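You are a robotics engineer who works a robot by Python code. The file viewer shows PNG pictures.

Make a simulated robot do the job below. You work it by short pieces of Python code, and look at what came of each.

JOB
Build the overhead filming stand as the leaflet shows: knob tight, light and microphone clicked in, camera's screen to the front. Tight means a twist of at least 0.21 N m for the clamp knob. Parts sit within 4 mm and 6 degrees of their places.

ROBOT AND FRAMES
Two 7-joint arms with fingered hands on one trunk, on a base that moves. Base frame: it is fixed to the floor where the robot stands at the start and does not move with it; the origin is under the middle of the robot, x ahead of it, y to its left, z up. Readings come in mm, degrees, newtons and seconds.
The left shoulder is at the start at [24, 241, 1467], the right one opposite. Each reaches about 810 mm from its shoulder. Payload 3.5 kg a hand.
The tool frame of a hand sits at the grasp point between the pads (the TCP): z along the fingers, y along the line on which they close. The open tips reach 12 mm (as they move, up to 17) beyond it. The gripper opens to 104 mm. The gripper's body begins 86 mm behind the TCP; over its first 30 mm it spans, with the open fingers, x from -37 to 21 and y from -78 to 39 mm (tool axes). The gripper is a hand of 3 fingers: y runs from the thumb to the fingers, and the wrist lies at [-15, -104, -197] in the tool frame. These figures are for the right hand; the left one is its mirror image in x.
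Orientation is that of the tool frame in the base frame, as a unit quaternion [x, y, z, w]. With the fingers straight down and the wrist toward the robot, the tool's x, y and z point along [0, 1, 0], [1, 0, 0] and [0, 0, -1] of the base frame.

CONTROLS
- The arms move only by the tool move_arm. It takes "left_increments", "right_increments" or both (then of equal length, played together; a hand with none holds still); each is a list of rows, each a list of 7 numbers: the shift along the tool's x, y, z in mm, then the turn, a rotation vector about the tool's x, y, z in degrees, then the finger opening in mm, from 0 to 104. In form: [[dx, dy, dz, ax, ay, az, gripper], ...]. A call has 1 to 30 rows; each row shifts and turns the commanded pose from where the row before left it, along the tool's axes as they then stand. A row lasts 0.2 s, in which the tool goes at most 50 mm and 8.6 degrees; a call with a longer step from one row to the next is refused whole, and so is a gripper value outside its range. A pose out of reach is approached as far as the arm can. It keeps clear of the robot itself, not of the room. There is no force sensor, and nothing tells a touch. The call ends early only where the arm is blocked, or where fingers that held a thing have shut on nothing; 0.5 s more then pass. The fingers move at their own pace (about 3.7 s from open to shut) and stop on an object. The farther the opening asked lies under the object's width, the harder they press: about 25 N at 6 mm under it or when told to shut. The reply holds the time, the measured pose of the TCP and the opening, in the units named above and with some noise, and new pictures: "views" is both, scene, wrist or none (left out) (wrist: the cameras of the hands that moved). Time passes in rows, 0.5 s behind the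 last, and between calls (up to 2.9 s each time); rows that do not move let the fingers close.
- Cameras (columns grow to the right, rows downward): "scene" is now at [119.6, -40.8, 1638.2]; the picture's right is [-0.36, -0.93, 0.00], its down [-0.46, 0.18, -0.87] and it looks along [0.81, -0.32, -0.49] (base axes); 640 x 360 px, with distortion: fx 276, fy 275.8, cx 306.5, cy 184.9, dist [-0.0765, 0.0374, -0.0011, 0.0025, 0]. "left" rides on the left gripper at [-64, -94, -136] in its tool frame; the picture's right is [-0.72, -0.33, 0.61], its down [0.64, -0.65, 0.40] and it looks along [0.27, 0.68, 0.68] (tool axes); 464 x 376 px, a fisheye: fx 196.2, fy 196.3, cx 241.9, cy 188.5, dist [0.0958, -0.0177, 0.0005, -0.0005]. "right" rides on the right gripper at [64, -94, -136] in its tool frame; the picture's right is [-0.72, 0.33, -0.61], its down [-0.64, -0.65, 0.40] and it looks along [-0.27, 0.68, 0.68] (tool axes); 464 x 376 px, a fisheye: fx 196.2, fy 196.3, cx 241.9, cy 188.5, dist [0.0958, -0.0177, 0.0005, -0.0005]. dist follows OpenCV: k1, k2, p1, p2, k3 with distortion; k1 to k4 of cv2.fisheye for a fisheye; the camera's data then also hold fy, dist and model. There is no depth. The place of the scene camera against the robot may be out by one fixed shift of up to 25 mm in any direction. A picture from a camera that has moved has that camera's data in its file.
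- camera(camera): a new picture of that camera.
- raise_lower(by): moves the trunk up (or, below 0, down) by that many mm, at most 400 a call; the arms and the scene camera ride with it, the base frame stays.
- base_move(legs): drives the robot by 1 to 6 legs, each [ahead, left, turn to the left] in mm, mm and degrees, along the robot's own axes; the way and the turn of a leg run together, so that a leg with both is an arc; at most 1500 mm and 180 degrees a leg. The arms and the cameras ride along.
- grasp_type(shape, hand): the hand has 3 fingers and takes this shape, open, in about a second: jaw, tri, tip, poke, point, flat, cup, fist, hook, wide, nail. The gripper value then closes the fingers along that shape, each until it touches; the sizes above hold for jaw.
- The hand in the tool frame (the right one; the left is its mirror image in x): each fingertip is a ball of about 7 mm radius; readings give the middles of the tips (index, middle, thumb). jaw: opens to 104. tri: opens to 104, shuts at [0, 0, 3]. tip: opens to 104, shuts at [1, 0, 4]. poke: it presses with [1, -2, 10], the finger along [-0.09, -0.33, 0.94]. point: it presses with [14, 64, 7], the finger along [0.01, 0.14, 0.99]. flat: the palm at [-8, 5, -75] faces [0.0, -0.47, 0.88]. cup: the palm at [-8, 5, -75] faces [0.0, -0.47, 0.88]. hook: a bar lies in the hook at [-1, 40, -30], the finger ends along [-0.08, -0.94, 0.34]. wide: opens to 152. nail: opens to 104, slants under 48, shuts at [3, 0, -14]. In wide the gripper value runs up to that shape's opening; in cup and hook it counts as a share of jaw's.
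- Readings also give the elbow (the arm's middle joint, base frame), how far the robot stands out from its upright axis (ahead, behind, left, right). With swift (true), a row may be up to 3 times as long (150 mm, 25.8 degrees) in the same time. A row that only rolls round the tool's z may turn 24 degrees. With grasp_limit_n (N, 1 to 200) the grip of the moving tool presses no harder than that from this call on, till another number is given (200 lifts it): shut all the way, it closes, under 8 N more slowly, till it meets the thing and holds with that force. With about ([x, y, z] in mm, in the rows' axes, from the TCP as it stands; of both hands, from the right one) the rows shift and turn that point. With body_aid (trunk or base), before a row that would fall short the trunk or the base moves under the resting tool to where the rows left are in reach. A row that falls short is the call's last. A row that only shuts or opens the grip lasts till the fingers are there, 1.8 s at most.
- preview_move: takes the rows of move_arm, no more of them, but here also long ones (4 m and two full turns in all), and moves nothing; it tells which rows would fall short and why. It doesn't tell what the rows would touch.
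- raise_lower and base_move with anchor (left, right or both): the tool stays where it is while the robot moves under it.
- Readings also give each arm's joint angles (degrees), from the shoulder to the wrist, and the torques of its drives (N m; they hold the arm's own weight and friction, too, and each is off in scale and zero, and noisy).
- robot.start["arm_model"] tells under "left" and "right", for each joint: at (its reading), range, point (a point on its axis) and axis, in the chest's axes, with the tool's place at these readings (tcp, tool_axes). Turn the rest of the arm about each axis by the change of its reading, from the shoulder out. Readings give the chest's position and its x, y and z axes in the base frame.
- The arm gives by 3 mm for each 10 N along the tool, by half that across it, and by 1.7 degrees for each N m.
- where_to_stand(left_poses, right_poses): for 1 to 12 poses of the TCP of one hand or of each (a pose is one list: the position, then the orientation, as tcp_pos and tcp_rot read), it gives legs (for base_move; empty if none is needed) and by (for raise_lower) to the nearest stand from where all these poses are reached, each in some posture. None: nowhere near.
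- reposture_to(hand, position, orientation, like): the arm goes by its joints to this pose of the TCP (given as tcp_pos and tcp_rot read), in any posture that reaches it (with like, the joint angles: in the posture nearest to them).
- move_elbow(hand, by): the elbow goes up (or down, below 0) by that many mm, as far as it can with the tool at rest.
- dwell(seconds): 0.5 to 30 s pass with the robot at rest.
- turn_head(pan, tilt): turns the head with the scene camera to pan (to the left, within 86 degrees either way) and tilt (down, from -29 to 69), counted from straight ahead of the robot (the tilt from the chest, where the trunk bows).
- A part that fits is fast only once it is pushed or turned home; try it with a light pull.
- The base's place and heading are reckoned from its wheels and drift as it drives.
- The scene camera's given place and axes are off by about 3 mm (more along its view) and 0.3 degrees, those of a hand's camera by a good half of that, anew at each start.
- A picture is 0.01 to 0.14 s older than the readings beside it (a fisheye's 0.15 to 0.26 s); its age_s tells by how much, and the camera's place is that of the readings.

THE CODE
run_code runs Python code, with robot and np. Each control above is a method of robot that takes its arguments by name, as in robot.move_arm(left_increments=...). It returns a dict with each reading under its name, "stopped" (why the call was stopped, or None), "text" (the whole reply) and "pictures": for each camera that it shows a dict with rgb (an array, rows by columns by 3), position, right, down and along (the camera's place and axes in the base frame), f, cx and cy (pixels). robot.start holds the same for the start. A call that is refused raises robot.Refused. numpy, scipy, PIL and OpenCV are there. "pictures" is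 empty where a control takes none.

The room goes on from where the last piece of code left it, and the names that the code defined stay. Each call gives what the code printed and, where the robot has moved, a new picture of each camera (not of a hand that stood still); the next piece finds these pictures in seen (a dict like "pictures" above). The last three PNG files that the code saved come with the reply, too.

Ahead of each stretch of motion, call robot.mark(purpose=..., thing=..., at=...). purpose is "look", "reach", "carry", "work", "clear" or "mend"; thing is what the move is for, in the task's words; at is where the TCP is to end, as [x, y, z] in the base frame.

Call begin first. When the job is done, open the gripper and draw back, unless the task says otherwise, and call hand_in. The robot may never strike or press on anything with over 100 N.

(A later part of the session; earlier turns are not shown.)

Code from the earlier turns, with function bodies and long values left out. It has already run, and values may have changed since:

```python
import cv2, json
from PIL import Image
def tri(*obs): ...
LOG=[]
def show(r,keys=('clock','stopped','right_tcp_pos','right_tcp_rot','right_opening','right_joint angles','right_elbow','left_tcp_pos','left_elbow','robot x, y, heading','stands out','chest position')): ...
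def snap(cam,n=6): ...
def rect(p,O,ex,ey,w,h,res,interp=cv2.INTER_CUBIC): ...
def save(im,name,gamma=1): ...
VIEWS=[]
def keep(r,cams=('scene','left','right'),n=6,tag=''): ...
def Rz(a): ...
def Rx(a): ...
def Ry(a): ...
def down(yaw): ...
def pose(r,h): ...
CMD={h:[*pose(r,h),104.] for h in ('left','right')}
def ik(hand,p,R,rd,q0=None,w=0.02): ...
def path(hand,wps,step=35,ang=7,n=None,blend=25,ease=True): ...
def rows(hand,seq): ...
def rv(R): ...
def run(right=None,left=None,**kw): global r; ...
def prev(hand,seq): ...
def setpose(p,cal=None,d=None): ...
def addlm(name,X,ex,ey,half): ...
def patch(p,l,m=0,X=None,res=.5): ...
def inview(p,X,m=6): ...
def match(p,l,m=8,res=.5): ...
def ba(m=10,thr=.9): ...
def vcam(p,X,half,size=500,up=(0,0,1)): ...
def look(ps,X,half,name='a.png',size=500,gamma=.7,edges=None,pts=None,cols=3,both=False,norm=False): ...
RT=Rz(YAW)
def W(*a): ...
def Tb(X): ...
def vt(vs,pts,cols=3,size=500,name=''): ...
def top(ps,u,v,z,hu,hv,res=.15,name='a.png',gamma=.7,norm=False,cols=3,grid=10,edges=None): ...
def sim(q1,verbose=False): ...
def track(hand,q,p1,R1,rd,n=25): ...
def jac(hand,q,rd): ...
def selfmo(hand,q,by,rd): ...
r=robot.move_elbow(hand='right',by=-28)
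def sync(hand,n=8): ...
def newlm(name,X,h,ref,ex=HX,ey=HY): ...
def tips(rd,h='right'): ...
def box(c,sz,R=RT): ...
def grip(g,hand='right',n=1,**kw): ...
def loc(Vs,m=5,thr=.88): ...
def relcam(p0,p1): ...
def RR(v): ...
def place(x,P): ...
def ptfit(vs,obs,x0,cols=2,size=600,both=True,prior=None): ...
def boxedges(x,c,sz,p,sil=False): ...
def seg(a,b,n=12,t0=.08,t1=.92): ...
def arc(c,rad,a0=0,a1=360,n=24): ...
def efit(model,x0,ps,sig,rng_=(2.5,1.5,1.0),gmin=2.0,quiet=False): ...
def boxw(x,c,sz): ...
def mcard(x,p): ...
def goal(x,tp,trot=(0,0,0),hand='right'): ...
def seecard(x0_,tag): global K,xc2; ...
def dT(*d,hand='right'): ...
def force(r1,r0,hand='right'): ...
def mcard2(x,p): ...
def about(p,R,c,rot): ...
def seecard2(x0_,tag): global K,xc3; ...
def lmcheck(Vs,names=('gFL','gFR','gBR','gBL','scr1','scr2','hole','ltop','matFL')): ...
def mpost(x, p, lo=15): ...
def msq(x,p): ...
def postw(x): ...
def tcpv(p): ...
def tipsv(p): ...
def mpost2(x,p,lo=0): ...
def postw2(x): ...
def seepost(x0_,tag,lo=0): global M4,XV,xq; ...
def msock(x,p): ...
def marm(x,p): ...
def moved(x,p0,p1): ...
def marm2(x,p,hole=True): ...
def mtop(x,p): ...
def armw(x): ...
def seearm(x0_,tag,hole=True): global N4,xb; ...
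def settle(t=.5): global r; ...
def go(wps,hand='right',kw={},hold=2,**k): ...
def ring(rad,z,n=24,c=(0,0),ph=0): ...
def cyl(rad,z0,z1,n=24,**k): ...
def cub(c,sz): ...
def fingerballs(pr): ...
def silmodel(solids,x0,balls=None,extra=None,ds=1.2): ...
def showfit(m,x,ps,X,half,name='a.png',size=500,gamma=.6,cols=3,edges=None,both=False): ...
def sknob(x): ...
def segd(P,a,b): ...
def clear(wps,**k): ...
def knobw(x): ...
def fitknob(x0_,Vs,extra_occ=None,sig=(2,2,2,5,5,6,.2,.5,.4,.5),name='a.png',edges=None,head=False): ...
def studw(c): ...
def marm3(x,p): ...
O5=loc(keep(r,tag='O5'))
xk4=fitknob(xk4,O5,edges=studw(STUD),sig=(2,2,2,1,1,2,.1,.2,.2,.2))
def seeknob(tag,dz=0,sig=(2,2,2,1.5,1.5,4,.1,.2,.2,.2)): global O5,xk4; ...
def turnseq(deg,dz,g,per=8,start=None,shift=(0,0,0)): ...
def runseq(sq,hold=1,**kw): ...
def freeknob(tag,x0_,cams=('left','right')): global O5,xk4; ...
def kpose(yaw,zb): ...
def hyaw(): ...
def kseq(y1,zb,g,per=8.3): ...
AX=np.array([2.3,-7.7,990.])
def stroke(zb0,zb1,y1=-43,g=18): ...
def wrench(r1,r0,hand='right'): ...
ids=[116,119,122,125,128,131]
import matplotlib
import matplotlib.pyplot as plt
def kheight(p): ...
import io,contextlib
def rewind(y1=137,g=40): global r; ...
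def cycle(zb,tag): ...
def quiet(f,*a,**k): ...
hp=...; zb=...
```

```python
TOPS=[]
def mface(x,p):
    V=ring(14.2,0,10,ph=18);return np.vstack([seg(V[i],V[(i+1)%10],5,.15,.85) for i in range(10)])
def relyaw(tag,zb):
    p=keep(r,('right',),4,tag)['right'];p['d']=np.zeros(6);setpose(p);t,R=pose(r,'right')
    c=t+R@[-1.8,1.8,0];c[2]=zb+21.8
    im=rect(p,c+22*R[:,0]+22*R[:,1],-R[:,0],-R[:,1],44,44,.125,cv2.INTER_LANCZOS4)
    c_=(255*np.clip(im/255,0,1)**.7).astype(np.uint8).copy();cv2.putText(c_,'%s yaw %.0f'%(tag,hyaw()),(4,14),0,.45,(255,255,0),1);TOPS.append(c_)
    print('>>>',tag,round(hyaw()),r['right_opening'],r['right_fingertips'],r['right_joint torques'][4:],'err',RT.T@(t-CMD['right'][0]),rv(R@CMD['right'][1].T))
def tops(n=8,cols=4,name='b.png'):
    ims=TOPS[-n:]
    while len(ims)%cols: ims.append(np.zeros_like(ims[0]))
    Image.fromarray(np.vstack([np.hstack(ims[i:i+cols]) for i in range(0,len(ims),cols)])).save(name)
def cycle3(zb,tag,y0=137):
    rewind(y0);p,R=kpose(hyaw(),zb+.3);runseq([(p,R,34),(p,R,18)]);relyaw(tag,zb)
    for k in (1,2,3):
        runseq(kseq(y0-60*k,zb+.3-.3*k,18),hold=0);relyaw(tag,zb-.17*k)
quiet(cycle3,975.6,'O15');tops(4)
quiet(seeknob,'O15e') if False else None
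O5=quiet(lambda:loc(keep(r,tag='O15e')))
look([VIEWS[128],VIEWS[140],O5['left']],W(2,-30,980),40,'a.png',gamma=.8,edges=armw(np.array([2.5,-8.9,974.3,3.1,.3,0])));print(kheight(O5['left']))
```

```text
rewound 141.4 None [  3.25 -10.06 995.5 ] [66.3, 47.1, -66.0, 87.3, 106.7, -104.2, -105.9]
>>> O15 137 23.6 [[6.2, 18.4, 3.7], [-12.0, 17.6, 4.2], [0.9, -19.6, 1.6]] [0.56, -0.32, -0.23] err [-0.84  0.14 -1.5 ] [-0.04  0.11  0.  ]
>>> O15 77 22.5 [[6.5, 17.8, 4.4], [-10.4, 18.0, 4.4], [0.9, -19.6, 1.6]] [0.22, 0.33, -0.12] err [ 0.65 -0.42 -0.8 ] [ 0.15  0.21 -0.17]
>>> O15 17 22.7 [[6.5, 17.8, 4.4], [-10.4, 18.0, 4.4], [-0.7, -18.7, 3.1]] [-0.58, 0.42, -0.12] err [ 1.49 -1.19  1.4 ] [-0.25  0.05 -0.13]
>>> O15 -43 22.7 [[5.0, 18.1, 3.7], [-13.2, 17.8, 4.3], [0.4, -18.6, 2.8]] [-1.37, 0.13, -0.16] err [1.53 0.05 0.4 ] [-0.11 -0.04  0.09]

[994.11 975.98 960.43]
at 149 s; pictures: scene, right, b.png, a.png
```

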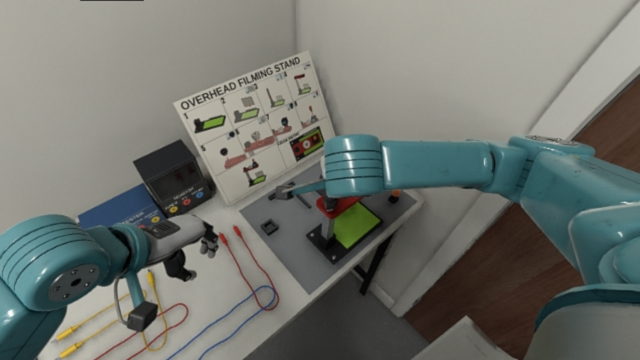

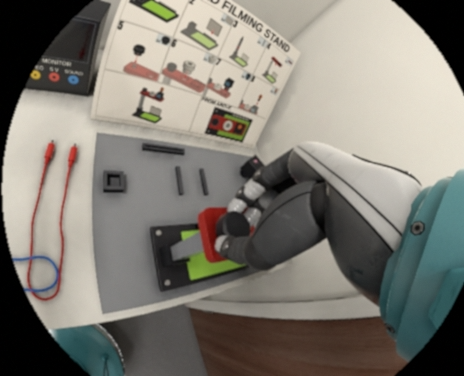

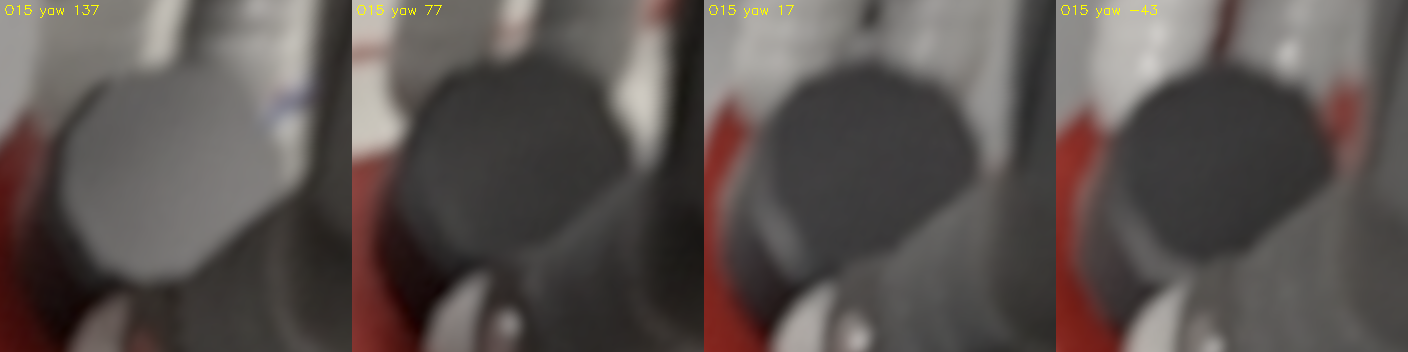

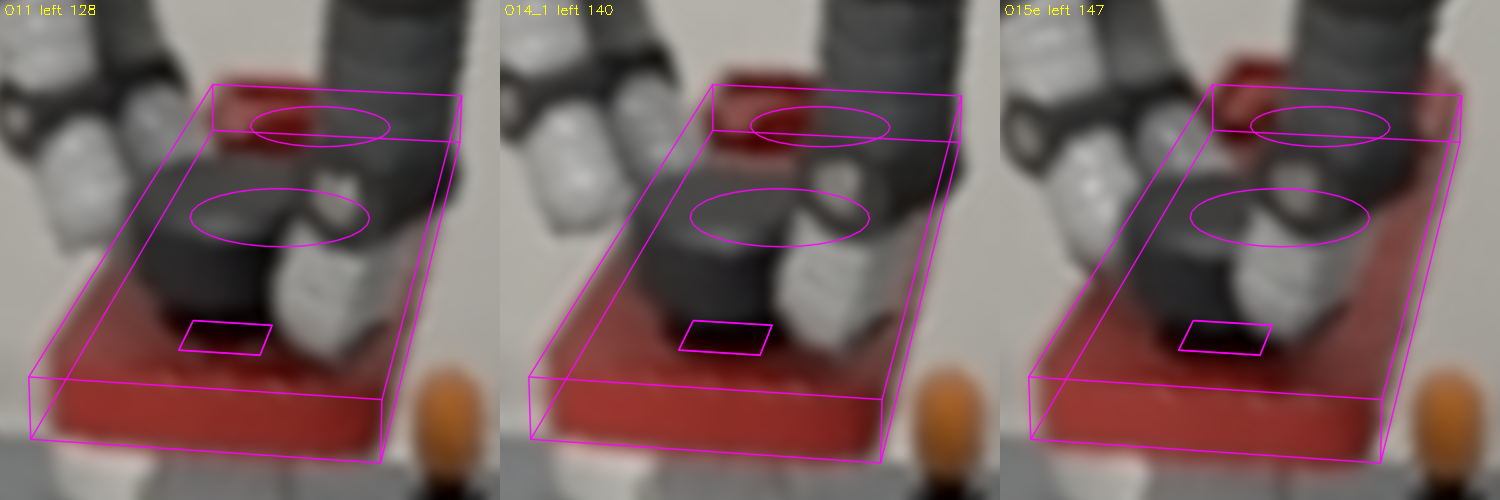

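```python
quiet(grip,40)
freeknob('O15f',[2.2,-8,975,0,0,6])
look([VIEWS[128],VIEWS[140],O5['left']],W(2,-30,980),40,'b.png',gamma=.8,edges=armw(np.array([2.5,-8,973.7,0,0,0])));print(kheight(O5['left']))
```

```text
loc scene 32 [ 0.02  0.06 -0.08 -0.   -0.01  0.  ] 0.04
loc left 24 [ 0.38 -0.18 -0.25  0.1   0.15  0.11] 0.07
loc right 28 [-1.18 -0.32 -1.31  0.01 -0.    0.04] 0.15
efit [  2.2   -9.15 975.04   0.8    0.48  -9.15  14.86   9.13  21.77  10.44] sd [0.17 0.26 0.25 0.6  0.58 1.75 0.09 0.18 0.16 0.14] 
    [(33, 35, 0.2), (52, 69, 0.24)]
axis [ 0.41 -0.84 57.29]
[994.62 976.77 961.1 ]
at 150 s; pictures: scene, right, a.png, b.png
```

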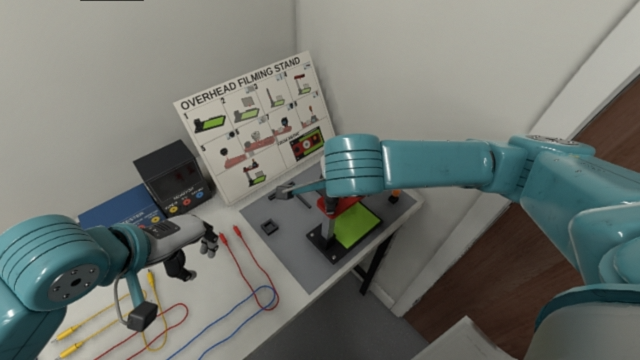

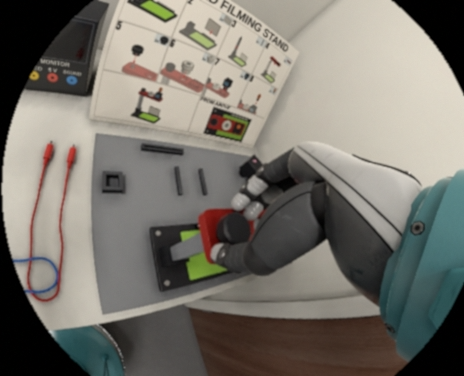

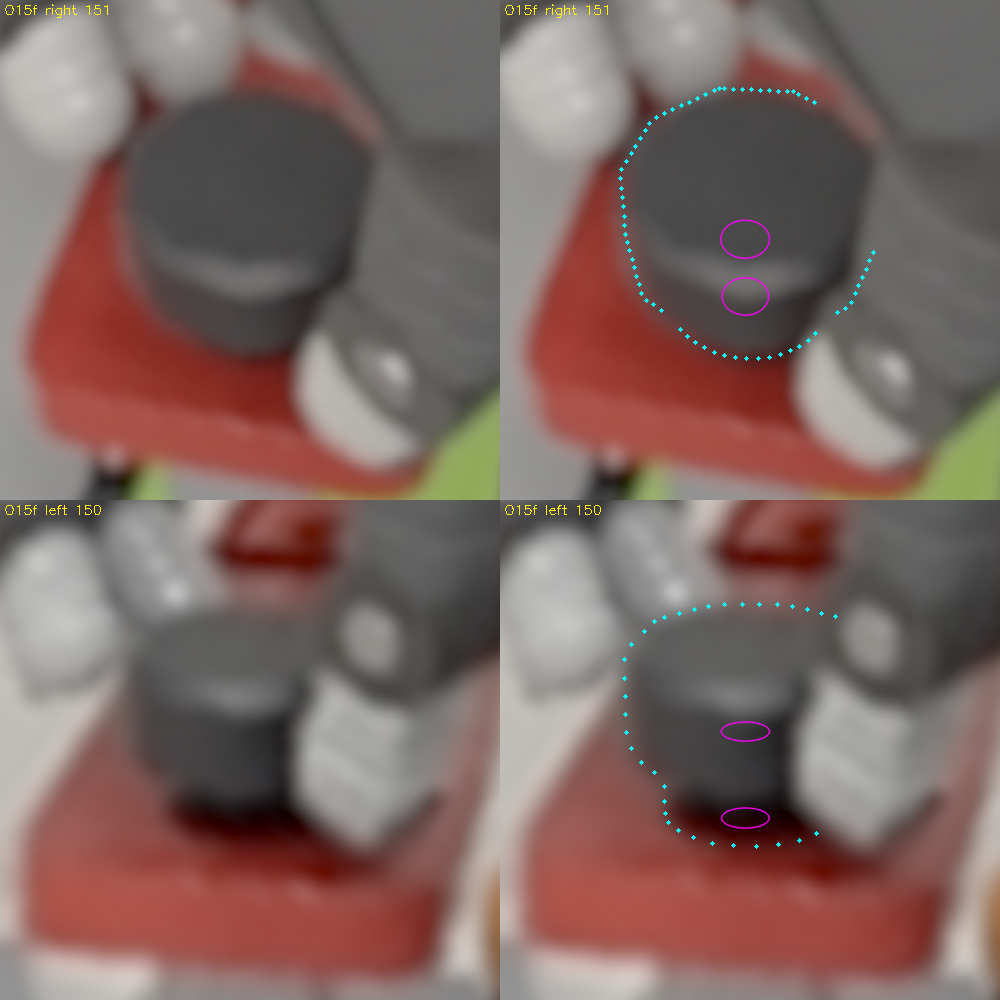

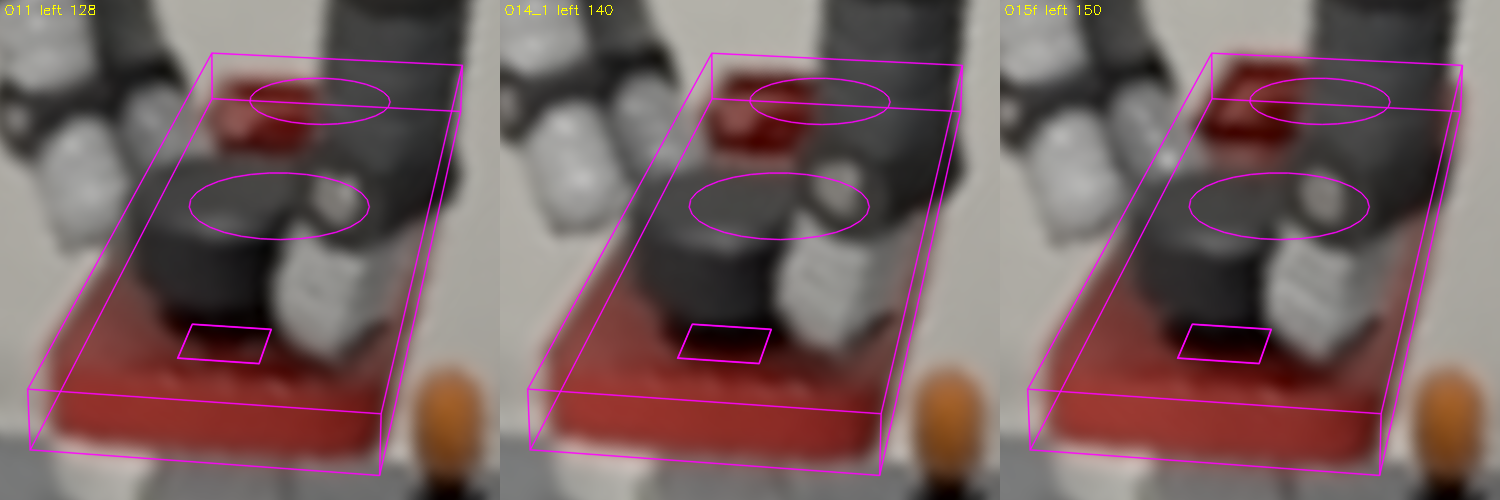

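```python
def part(zb,tag,steps,regrip=True,y0=137,g=18):
    if regrip:
        rewind(y0);p,R=kpose(hyaw(),zb);runseq([(p,R,34),(p,R,g)]);relyaw(tag,zb)
    for d in steps:
        runseq(kseq(hyaw()-d,zb-.3,g),hold=1);relyaw(tag,zb)
quiet(part,974.8,'O16',[48,48]);tops(3,3)
O5=quiet(lambda:loc(keep(r,tag='O16e')))
xb=efit(marm3,[2.3,-8.5,973.8,1,0,-1],list(O5.values()),[1,1,1,3,1,3],rng_=(3,2,1.2,1))
look([O5['right'],O5['left'],O5['scene']],W(2,-50,980),80,'a.png',gamma=.8,edges=armw(xb));lmcheck(O5,('gFL','gFR','scr1','scr2'))
```

```text
rewound 153.3 None [  3.27 -10.26 994.6 ] [66.5, 47.1, -66.3, 86.9, 107.2, -104.0, -106.4]
>>> O16 137 25.5 [[6.1, 19.3, 3.2], [-10.7, 19.2, 2.6], [0.1, -19.4, 1.7]] [0.6, -0.16, -0.18] err [-0.21 -0.21 -0.7 ] [ 0.36  0.02 -0.2 ]
>>> O16 89 24.9 [[6.3, 18.8, 3.8], [-11.2, 19.4, 3.8], [-0.8, -19.5, 1.6]] [0.58, 0.22, -0.15] err [-0.6   0.23  1.1 ] [ 0.22 -0.24 -0.36]
>>> O16 41 24.9 [[6.3, 18.8, 3.8], [-11.2, 19.4, 3.8], [-0.8, -19.5, 1.6]] [-0.08, 0.63, -0.2] err [ 0.67 -0.06  0.4 ] [0.05 0.1  0.07]

efit [  2.54  -8.15 974.28   1.13   1.11  -1.52] sd [0.26 0.14 0.37 0.24 0.22 0.21] 
    [(54, 94, 0.16), (59, 94, 0.24), (65, 94, 0.24)]
gFL scene [0.04 0.04] left [ 0.56 -0.85] right [-0.26  0.5 ]
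gFR scene [0.13 0.18] left [ 0.66 -1.04] right [-2.37 -0.14]
scr1 scene [-0.09  0.19] left [ 0.14 -0.49]
scr2 scene [-0.04 -0.06] left [ 0.08 -0.41] right [0.45 0.65]
at 158 s; pictures: scene, right, b.png, a.png
```

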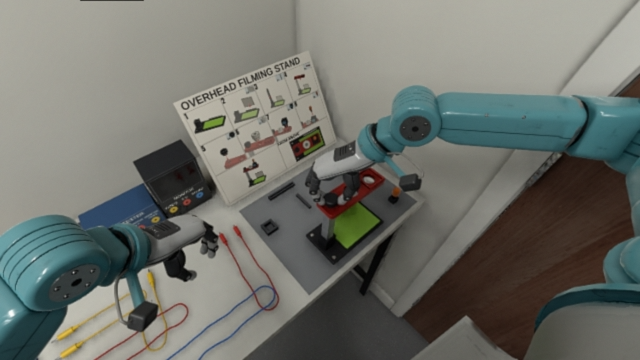

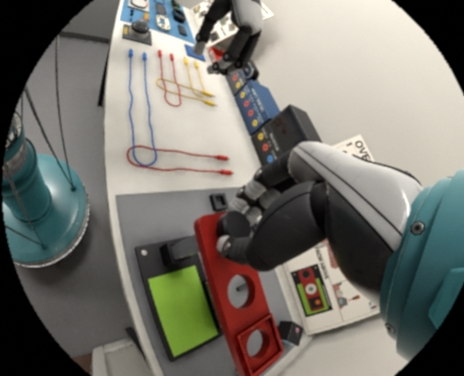

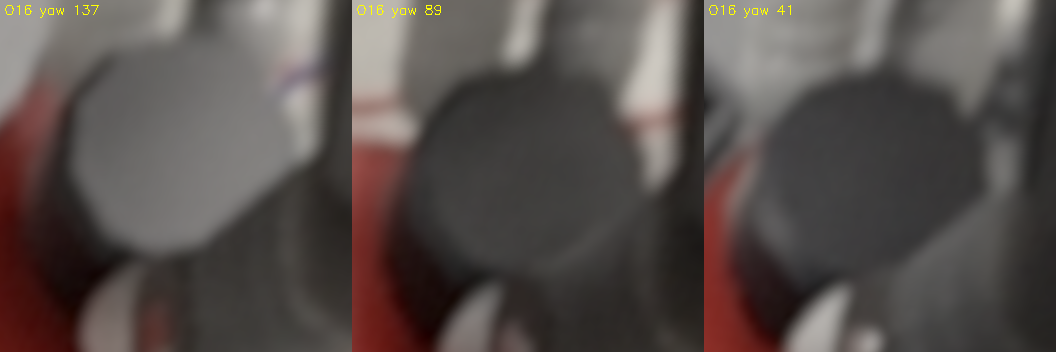

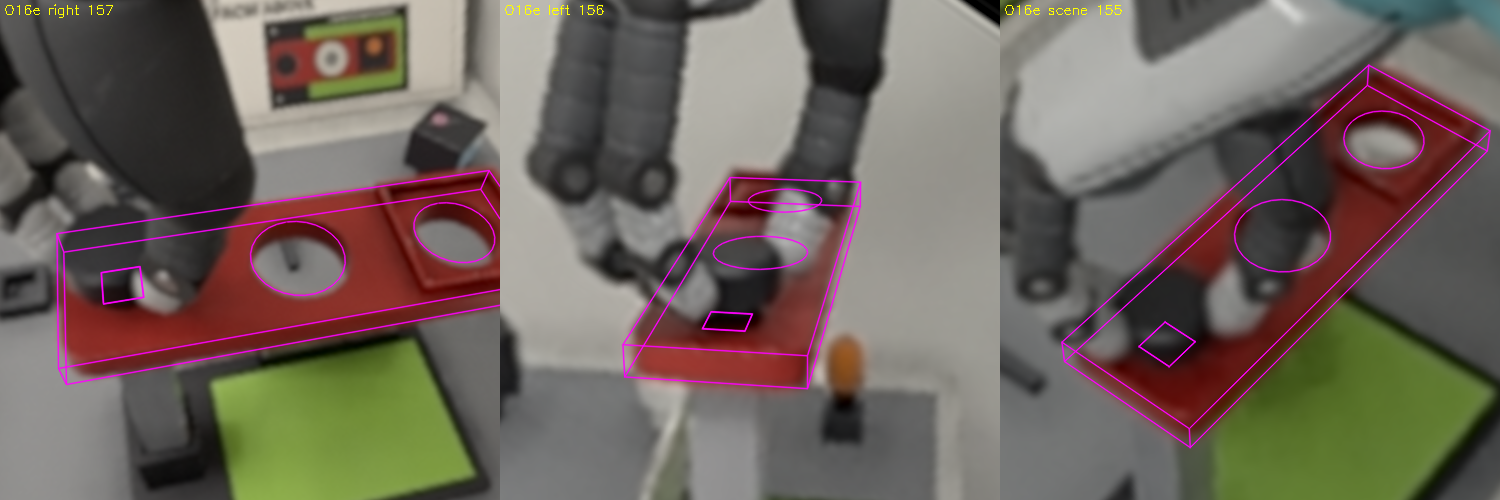

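```python
quiet(part,974.5,'O16',[42,42],False);tops(4,4)
O5=quiet(lambda:loc(keep(r,tag='O16f')))
look([VIEWS[150],O5['left'],O5['right']],W(2,-30,980),40,'a.png',gamma=.8,edges=armw(xb));lmcheck(O5,('gFL','gFR','scr1','scr2'));print(kheight(O5['left']))
```

```text
>>> O16 -1 25.7 [[5.8, 19.4, 2.1], [-11.4, 19.0, 3.2], [-0.1, -19.3, 2.3]] [-0.79, 0.28, -0.25] err [-0.25 -1.13  0.3 ] [ 0.31 -0.34 -0.13]
>>> O16 -43 25.4 [[5.8, 19.4, 2.1], [-11.1, 18.9, 3.5], [-0.1, -19.3, 2.3]] [-1.15, -0.09, -0.11] err [-1.21 -0.78  0.4 ] [ 0.19 -0.17 -0.2 ]

gFL scene [ 0.04 -0.13] left [ 0.72 -0.79] right [-0.02 -0.02]
gFR scene [ 0.01 -0.3 ] left [ 0.3  -1.37]
scr1 scene [0. 0.] left [ 0.21 -0.43] right [-0.06 -0.81]
scr2 scene [-0.2   0.39] left [-0.02 -0.06] right [0.09 0.51]
[993.79 976.5  960.04]
at 161 s; pictures: scene, right, b.png, a.png
```

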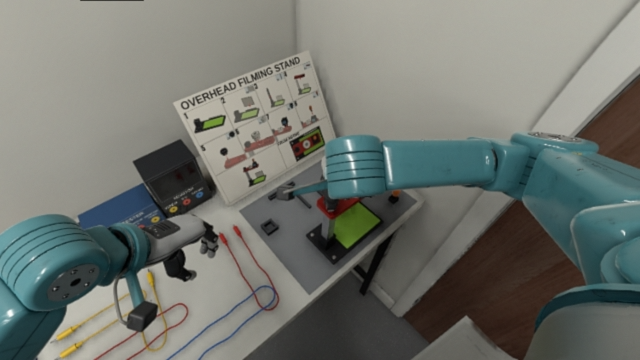

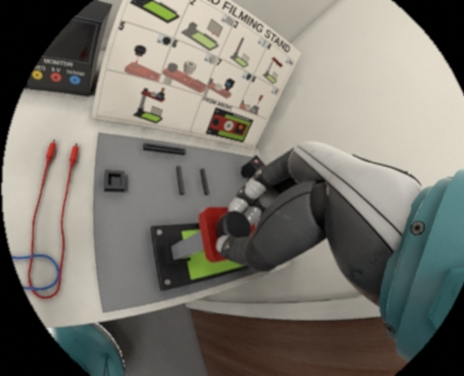

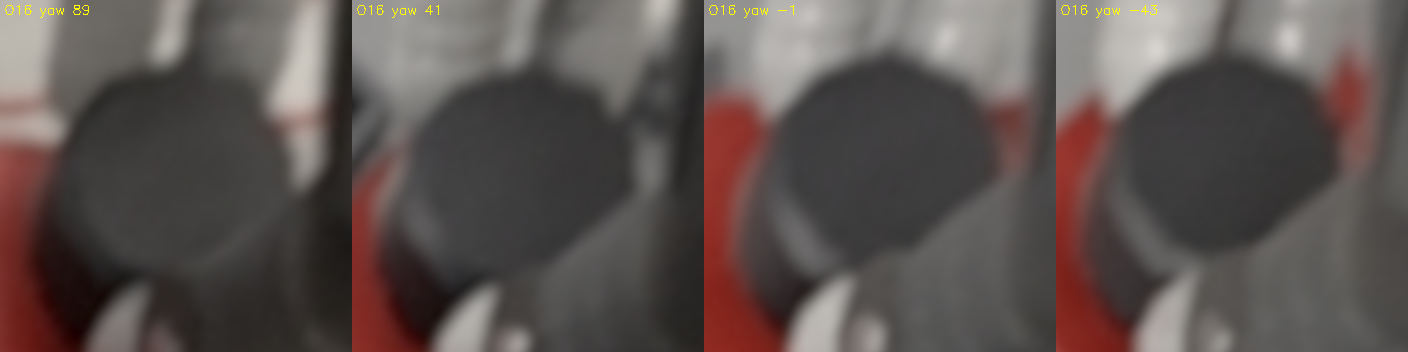

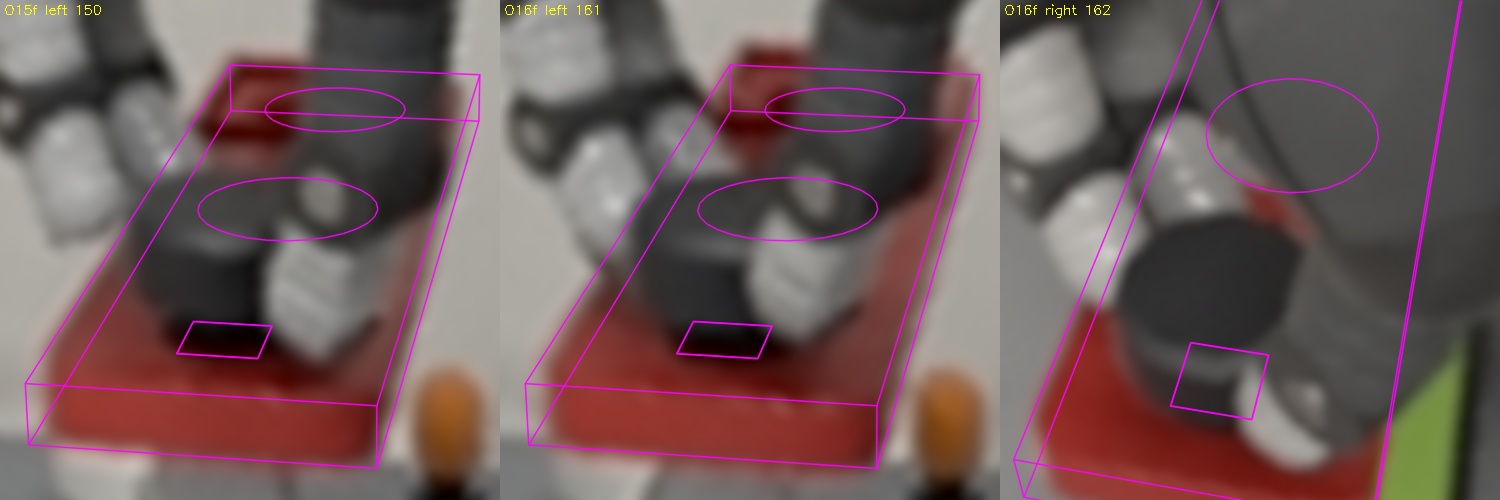

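```python
quiet(grip,40)
quiet(part,974.4,'O17',[48,48]);tops(4,4)
O5=quiet(lambda:loc(keep(r,tag='O17e')))
xb=efit(marm3,xb,list(O5.values()),[1,1,1,3,1,3],rng_=(3,2,1.2,1))
look([O5['right'],O5['left'],O5['scene']],W(2,-50,980),80,'a.png',gamma=.8,edges=armw(xb));lmcheck(O5,('gFL','gFR','scr1','scr2'))
```

```text
rewound 165.3 None [  2.53  -9.82 993.8 ] [67.2, 47.4, -67.9, 87.2, 107.5, -103.2, -106.5]
>>> O17 137 25.9 [[5.7, 20.3, 4.6], [-11.0, 20.3, 3.4], [-0.4, -17.7, 2.5]] [0.42, -0.08, -0.16] err [-0.81 -0.16  1.2 ] [ 0.02  0.26 -0.09]
>>> O17 89 26.0 [[5.7, 19.0, 3.1], [-11.0, 20.3, 3.4], [-0.4, -17.7, 2.5]] [0.63, 0.32, -0.21] err [-0.71  0.32  1.3 ] [0.01 0.11 0.2 ]
>>> O17 41 24.3 [[6.8, 19.3, 3.7], [-11.0, 20.3, 3.4], [-1.4, -16.4, 2.1]] [-0.36, 0.58, -0.16] err [-1.    0.79  2.4 ] [0.05 0.1  0.23]

efit [  3.47  -6.81 973.59  -0.94   1.78  -2.54] sd [0.3  0.14 0.45 0.25 0.21 0.19] 
    [(57, 94, 0.2), (63, 94, 0.36), (69, 94, 0.2)]
gFL scene [-0.03  0.08] left [ 0.74 -0.93] right [0.17 0.07]
gFR scene [0.03 0.03] left [ 0.59 -1.07] right [ 0.36 -0.45]
scr1 scene [-0.34  0.43] left [0.28 0.03]
scr2 scene [ 0.39 -0.25] left [ 0.07 -0.31] right [-0.27  0.31]
at 170 s; pictures: scene, right, b.png, a.png
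```

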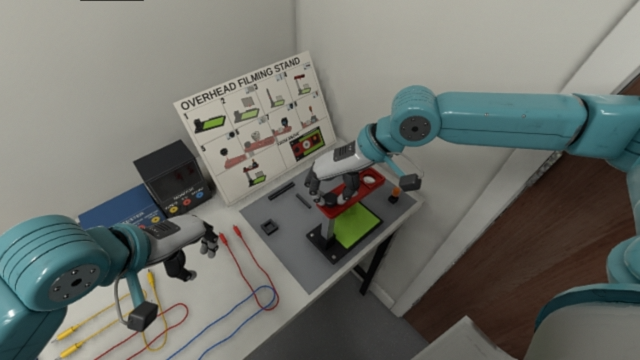

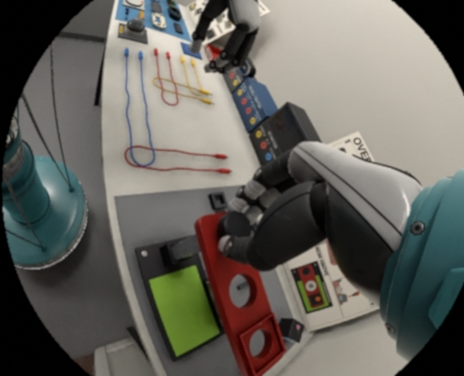

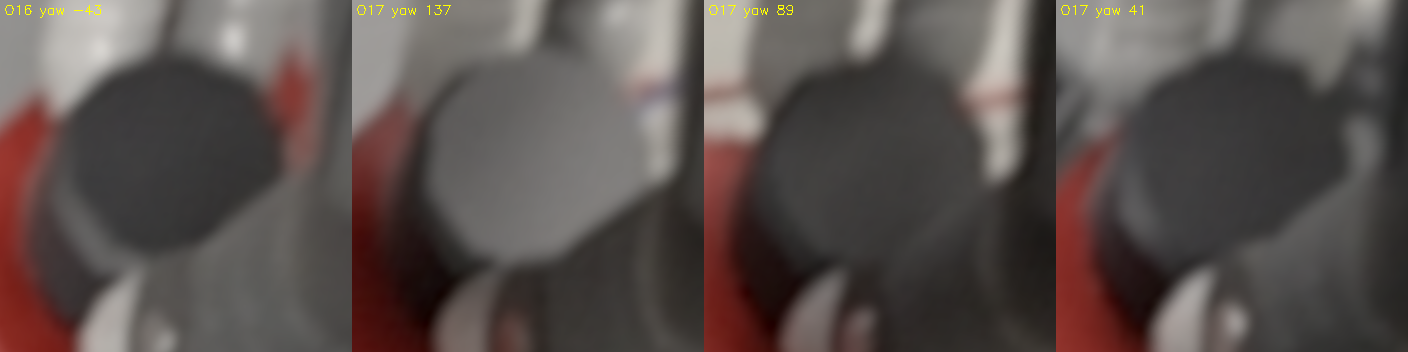

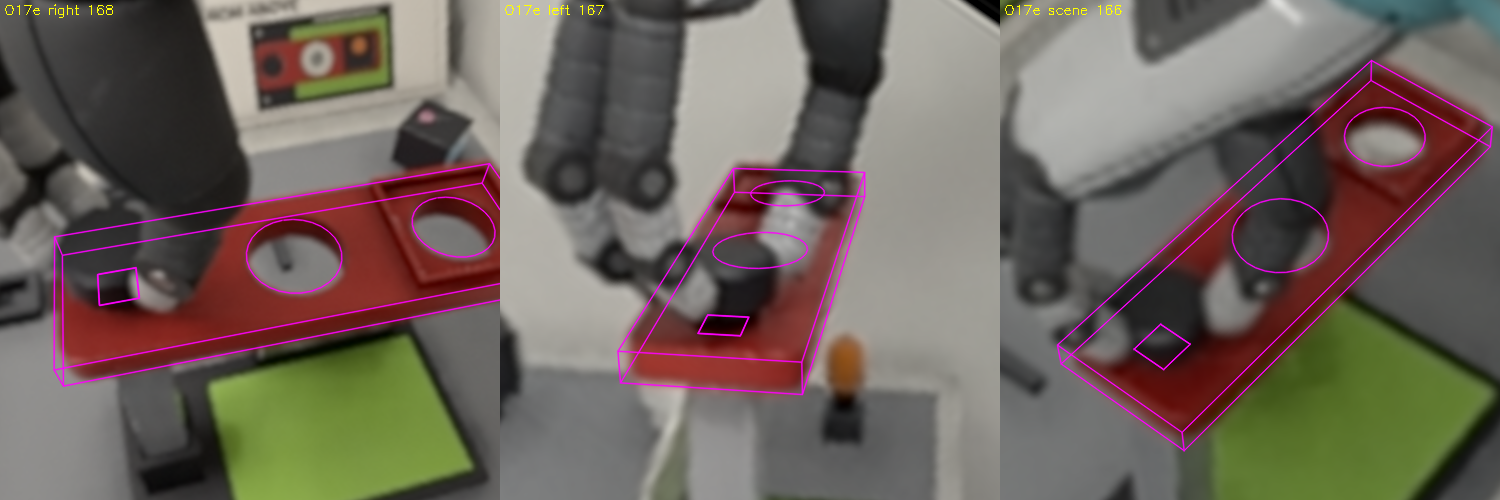

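```python
quiet(part,974.4,'O17',[14,14,14],False);tops(4,4)
O5=quiet(lambda:loc(keep(r,tag='O17f')))
xb=efit(marm3,xb,list(O5.values()),[1,1,1,3,1,3],rng_=(3,2,1.2,1));lmcheck(O5,('gFL','gFR','scr1','scr2'))
def rawrow(ids,name='a.png'):
    ims=[]
    for i in ids:
        a=VIEWS[i]['rgb'][198:252,208:262];a=cv2.resize(a,None,fx=8,fy=8,interpolation=cv2.INTER_LANCZOS4);ims.append((255*np.clip((a-10)/110,0,1)**.8).astype(np.uint8))
    Image.fromarray(np.hstack(ims)).save(name)
rawrow([168,169,170,171])
```

```text
>>> O17 27 23.5 [[6.8, 19.3, 3.7], [-11.0, 20.3, 3.4], [-1.5, -18.0, 2.1]] [-0.95, 0.38, -0.02] err [0.03 0.78 1.6 ] [ 0.25 -0.03  0.41]
>>> O17 13 23.5 [[6.8, 18.8, 3.4], [-11.0, 20.3, 3.4], [-1.5, -18.0, 2.1]] [-1.28, 0.01, 0.01] err [-0.13  1.43  1.2 ] [ 0.33 -0.14  0.74]
>>> O17 -1 16.5 [[6.6, 10.7, 1.7], [-12.0, 15.1, 3.1], [11.7, 3.7, -5.0]] [-0.38, -2.11, -0.52] err [4.12 4.25 1.5 ] [ 0.38 -0.59  0.3 ]

efit [  2.14  -8.82 973.89   0.    -1.14  -2.59] sd [0.22 0.26 0.35 0.19 0.31 0.16] 
    [(44, 94, 0.36), (63, 94, 0.35), (68, 94, 0.24)]
gFL scene [0.02 0.08] left [ 0.84 -0.94] right [ 0.22 -0.23]
gFR scene [0.2  0.09] left [ 0.76 -0.98] right [ 0.01 -0.45]
scr1 scene [-0.12 -0.13] left [-0.19  0.25] right [ 0.25 -0.32]
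scr2 scene [-0.07 -0.36] left [ 0.18 -0.31] right [-0.32  0.47]
at 173 s; pictures: scene, right, b.png, a.png
```

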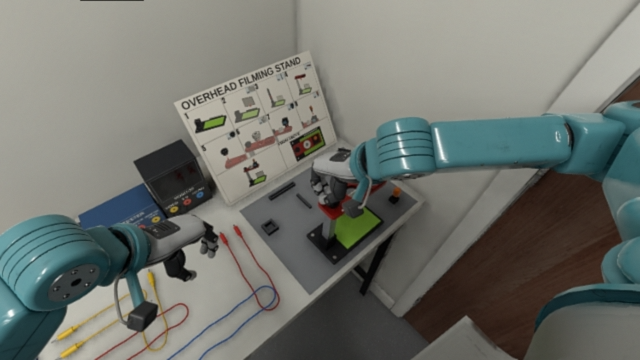

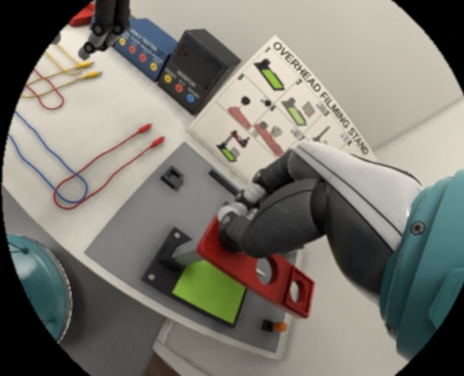

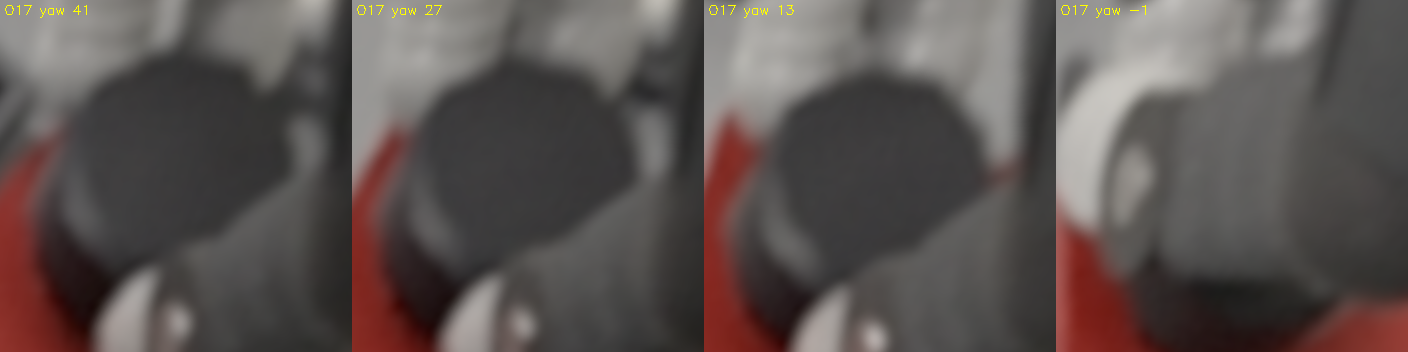

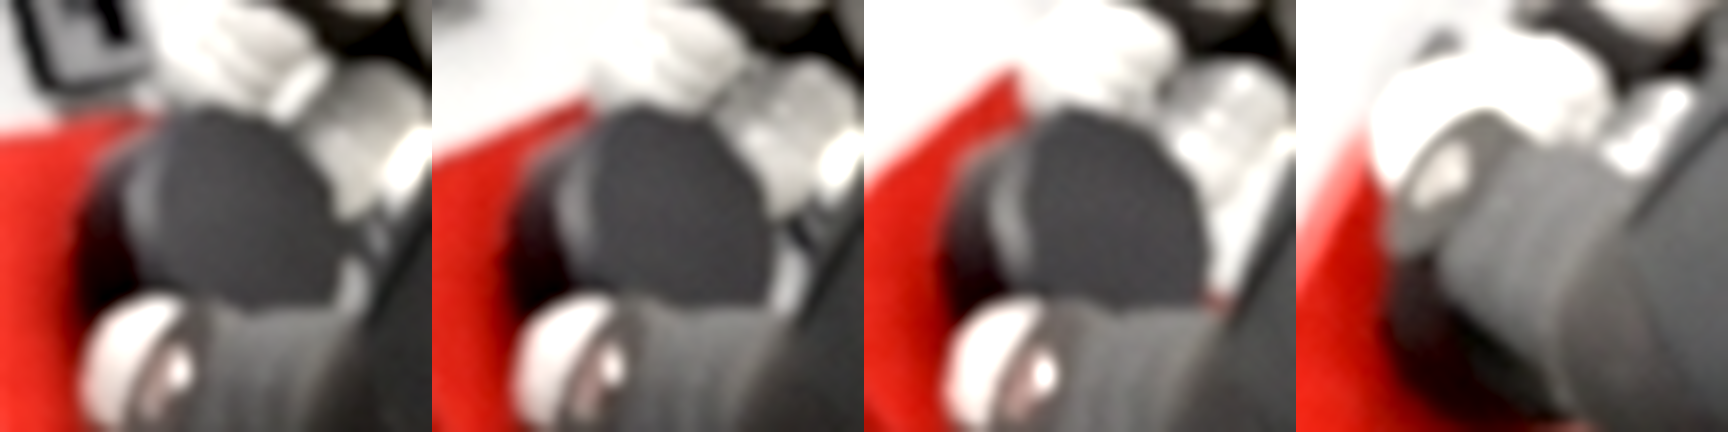

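```python
grip(42,n=2);sync('right')
freeknob('O18',[2.4,-7.8,974,0,0,0],('left','right','scene'))
xb=efit(marm3,xb,list(O5.values()),[1,1,1,3,1,3],rng_=(2,1.2,1));lmcheck(O5,('gFL','gFR','scr1','scr2'))
look([O5['right'],O5['left'],O5['scene']],W(2,-50,970),85,'b.png',gamma=.8,edges=armw(xb));
for q in LOG[-24:]:
    t,R=pose(q,'right');y=RT.T@R[:,1];print(q['clock'],round(np.degrees(np.arctan2(y[1],y[0])),1),q['right_opening'],q['right_joint torques'])
```

```text
t 174.3 stopped None {"right joints allow a turn about the tool's z of": [100.0, -230.0]}
right at [ 722.3 -406.1  991.5] err [-0.04 -0.71 -1.2 ] rot err [ 0.07 -0.25  0.14] open 44.6 elbow [409.0, -598.8, 1213.0]
  q [48.9, 72.0, -63.9, 136.8, 36.7, -66.5, 60.6] tau [6.35, 4.48, 5.15, 1.06, -0.68, 0.4, -0.2] tips [[6.5, 28.4, 4.2], [-11.9, 27.8, 4.1], [-0.1, -30.1, 2.7]] chest [432.8, -66.4, 1288.8]
sync right [0.67 0.34 0.26] [-0.01 -0.07  0.12] rms 0.89
loc scene 32 [ 0.07  0.06 -0.19 -0.    0.    0.  ] 0.04
loc left 16 [ 0.03 -0.23 -0.54  0.19  0.04  0.12] 0.12
loc right 21 [-0.29  0.32  0.22 -0.1  -0.11 -0.04] 0.06
efit [  2.57  -8.53 974.61  -0.16  -0.43  -3.68  14.93   9.06  22.07  10.25] sd [0.16 0.16 0.19 0.57 0.56 1.09 0.05 0.17 0.16 0.13] 
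    [(46, 49, 0.33), (75, 77, 0.1), (33, 38, 0.29)]
axis [-0.43  0.17 57.3 ]
efit [  1.24  -8.81 974.01   0.38  -1.9   -1.25] sd [0.28 0.28 0.41 0.23 0.45 0.18] 
    [(56, 94, 0.4), (62, 94, 0.32), (39, 94, 0.51)]
gFL scene [-0.03  0.24] left [ 0.73 -0.83] right [ 0.29 -0.09]
gFR scene [-0.06 -0.09] left [ 0.86 -0.94] right [-0.02 -0.29]
scr1 scene [-0.03 -0.14] left [0.16 0.28] right [-0.22  0.11]
scr2 scene [0.07 0.03] left [0.23 0.08] right [-0.41  0.14]
129.7 137.2 39.7 [10.07, 2.38, 5.94, 0.76, 0.61, -0.33, -0.2]
136.3 -42.7 23.4 [7.6, 3.76, 5.65, 1.53, -1.57, 0.07, -0.15]
138.3 -42.7 39.4 [6.59, 3.48, 4.41, 1.23, -1.18, 0.11, -0.14]
141.4 136.9 39.4 [9.59, 2.65, 5.37, 1.34, 0.8, -0.08, -0.13]
143.0 136.9 23.6 [10.09, 3.02, 5.78, 0.66, 0.56, -0.32, -0.23]
145.0 76.8 22.5 [8.11, 4.75, 5.98, 0.72, 0.22, 0.33, -0.12]
147.0 16.9 22.7 [5.67, 4.51, 6.08, 1.13, -0.58, 0.42, -0.12]
149.1 -42.9 22.7 [7.65, 2.95, 4.81, 1.5, -1.37, 0.13, -0.16]
150.3 -42.9 39.2 [6.54, 3.08, 4.49, 1.84, -1.03, 0.01, -0.16]
153.3 137.1 39.2 [10.01, 2.56, 5.46, 0.66, 0.44, -0.26, -0.15]
154.7 136.9 25.5 [9.75, 2.81, 5.91, 0.43, 0.6, -0.16, -0.18]
156.3 88.7 24.9 [7.81, 4.45, 6.26, 0.98, 0.58, 0.22, -0.15]
157.8 41.1 24.9 [5.69, 5.94, 6.25, 0.73, -0.08, 0.63, -0.2]
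159.5 -1.1 25.7 [5.9, 4.57, 4.96, 1.32, -0.79, 0.28, -0.25]
161.1 -43.1 25.4 [6.67, 3.0, 4.59, 1.33, -1.15, -0.09, -0.11]
162.4 -43.0 40.0 [6.54, 3.0, 4.71, 1.53, -1.02, 0.01, -0.19]
165.3 137.2 40.8 [10.06, 2.72, 5.18, 0.99, 0.42, -0.3, -0.15]
166.8 136.9 25.9 [9.98, 2.41, 5.9, 1.27, 0.42, -0.08, -0.16]
168.6 89.2 26.0 [8.21, 4.32, 5.83, 0.48, 0.63, 0.32, -0.21]
170.4 41.2 24.3 [6.23, 4.66, 5.86, -0.19, -0.36, 0.58, -0.16]
171.1 27.4 23.5 [5.27, 4.91, 5.51, 0.25, -0.95, 0.38, -0.02]
171.9 13.7 23.5 [5.61, 5.45, 5.71, -0.32, -1.28, 0.01, 0.01]
173.0 -0.7 16.5 [4.48, 8.21, 3.66, -0.15, -0.38, -2.11, -0.52]
174.3 -0.9 44.6 [6.35, 4.48, 5.15, 1.06, -0.68, 0.4, -0.2]
at 174 s; pictures: scene, right, a.png, b.png
```

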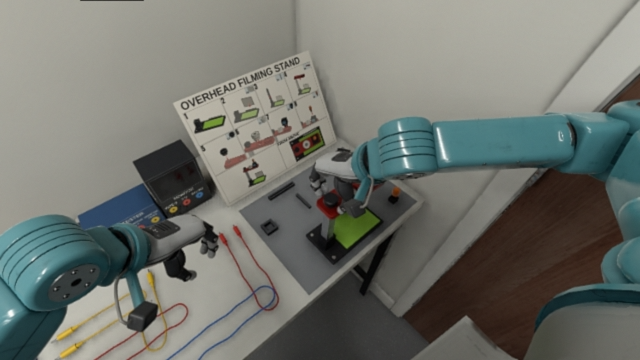

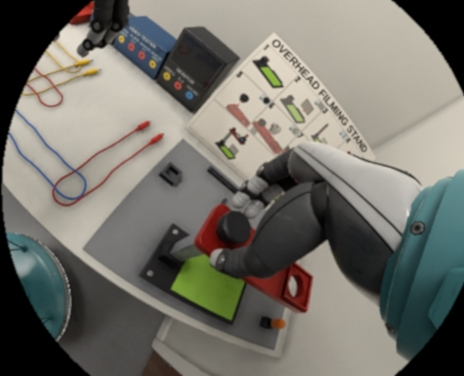

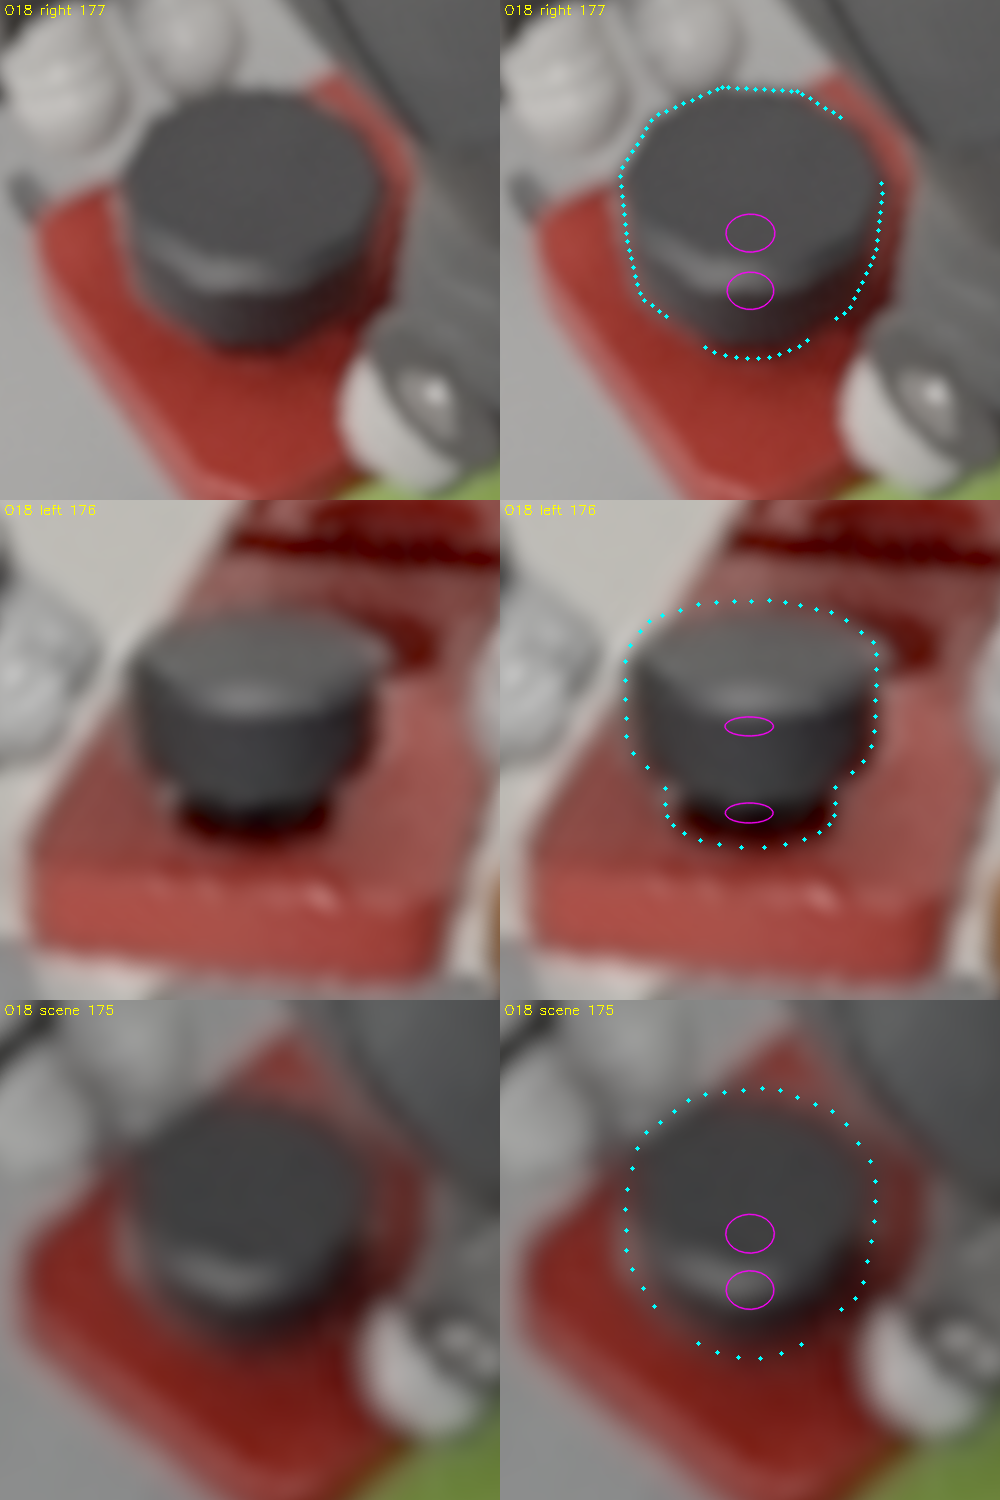

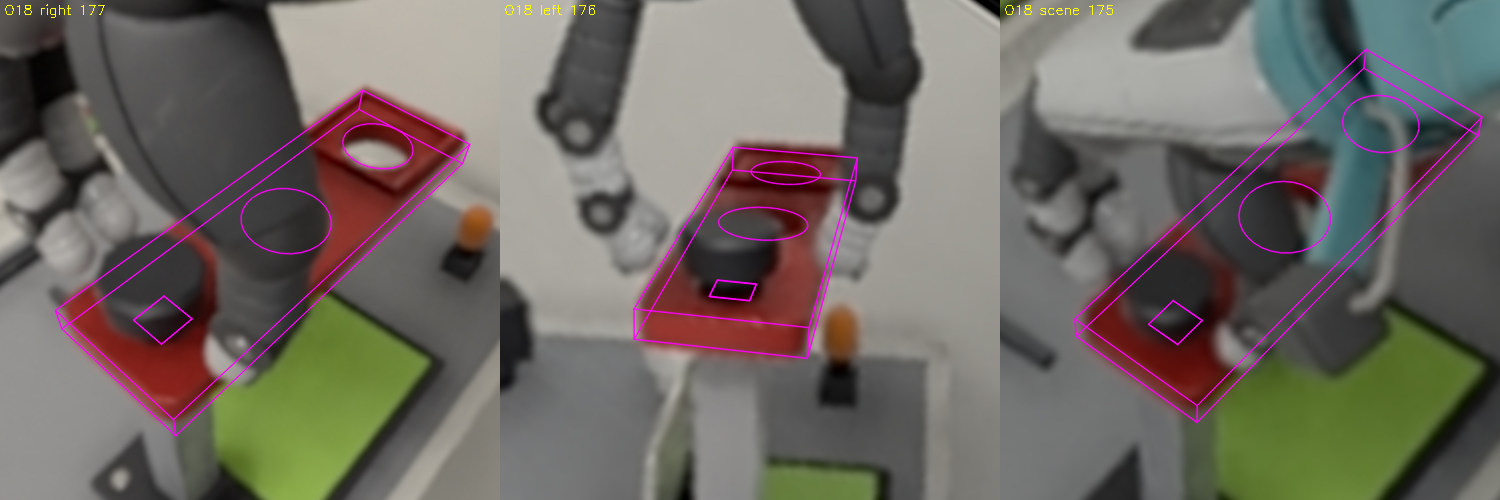

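```python
def wr(q,base,n=1):
    J,_=jac('right',q['right_joint angles'],q);Jw=np.vstack([J[:3]*180/np.pi/1000,J[3:]*180/np.pi/200])
    t,R=pose(q,'right');c=(W(AX)-t)/1000;Jw[:3]+=np.cross(Jw[3:].T,c).T
    d=np.array(q['right_joint torques'])-base;sg=np.array([.5,.5,.4,.3,.1,.1,.04])/np.sqrt(n)
    A=np.vstack([Jw.T/sg[:,None],np.diag(1/np.array([30,30,30,.12,.12,5]))]);w=np.linalg.lstsq(A,np.r_[-d/sg,np.zeros(6)],rcond=None)[0]
    print('F',RT.T@w[:3],'M',RT.T@w[3:],'sd',np.sqrt(np.diag(np.linalg.inv(A.T@A))),'res',(Jw.T@w+d));return w[5]
wr(LOG[-3],np.array([5.8,4.8,5.6,1.05,-.55,.45,-.175]))
wr(LOG[-4],np.array([5.7,5.2,6.0,.9,-.33,.53,-.175]))
wr(LOG[-5],np.array([5.8,5.4,6.2,.8,-.08,.58,-.175]))
```

```text
F [-2.9   1.77  2.35] M [0.09 0.07 0.4 ] sd [0.98 0.62 1.21 0.11 0.12 0.08] res [-0.39 -0.2  -0.15  0.43 -0.13 -0.04  0.01]
F [-2.99 -0.05  3.82] M [0.14 0.07 0.35] sd [0.95 0.64 1.19 0.11 0.12 0.08] res [-0.07 -0.3  -0.18  0.63 -0.19 -0.06  0.02]
F [-2.33  0.15  2.6 ] M [ 0.01 -0.06  0.08] sd [0.87 0.65 1.13 0.11 0.12 0.09] res [ 0.7  -0.64 -0.09 -0.18  0.02 -0.06  0.  ]
at 174 s; pictures: none, as the robot has not moved
```

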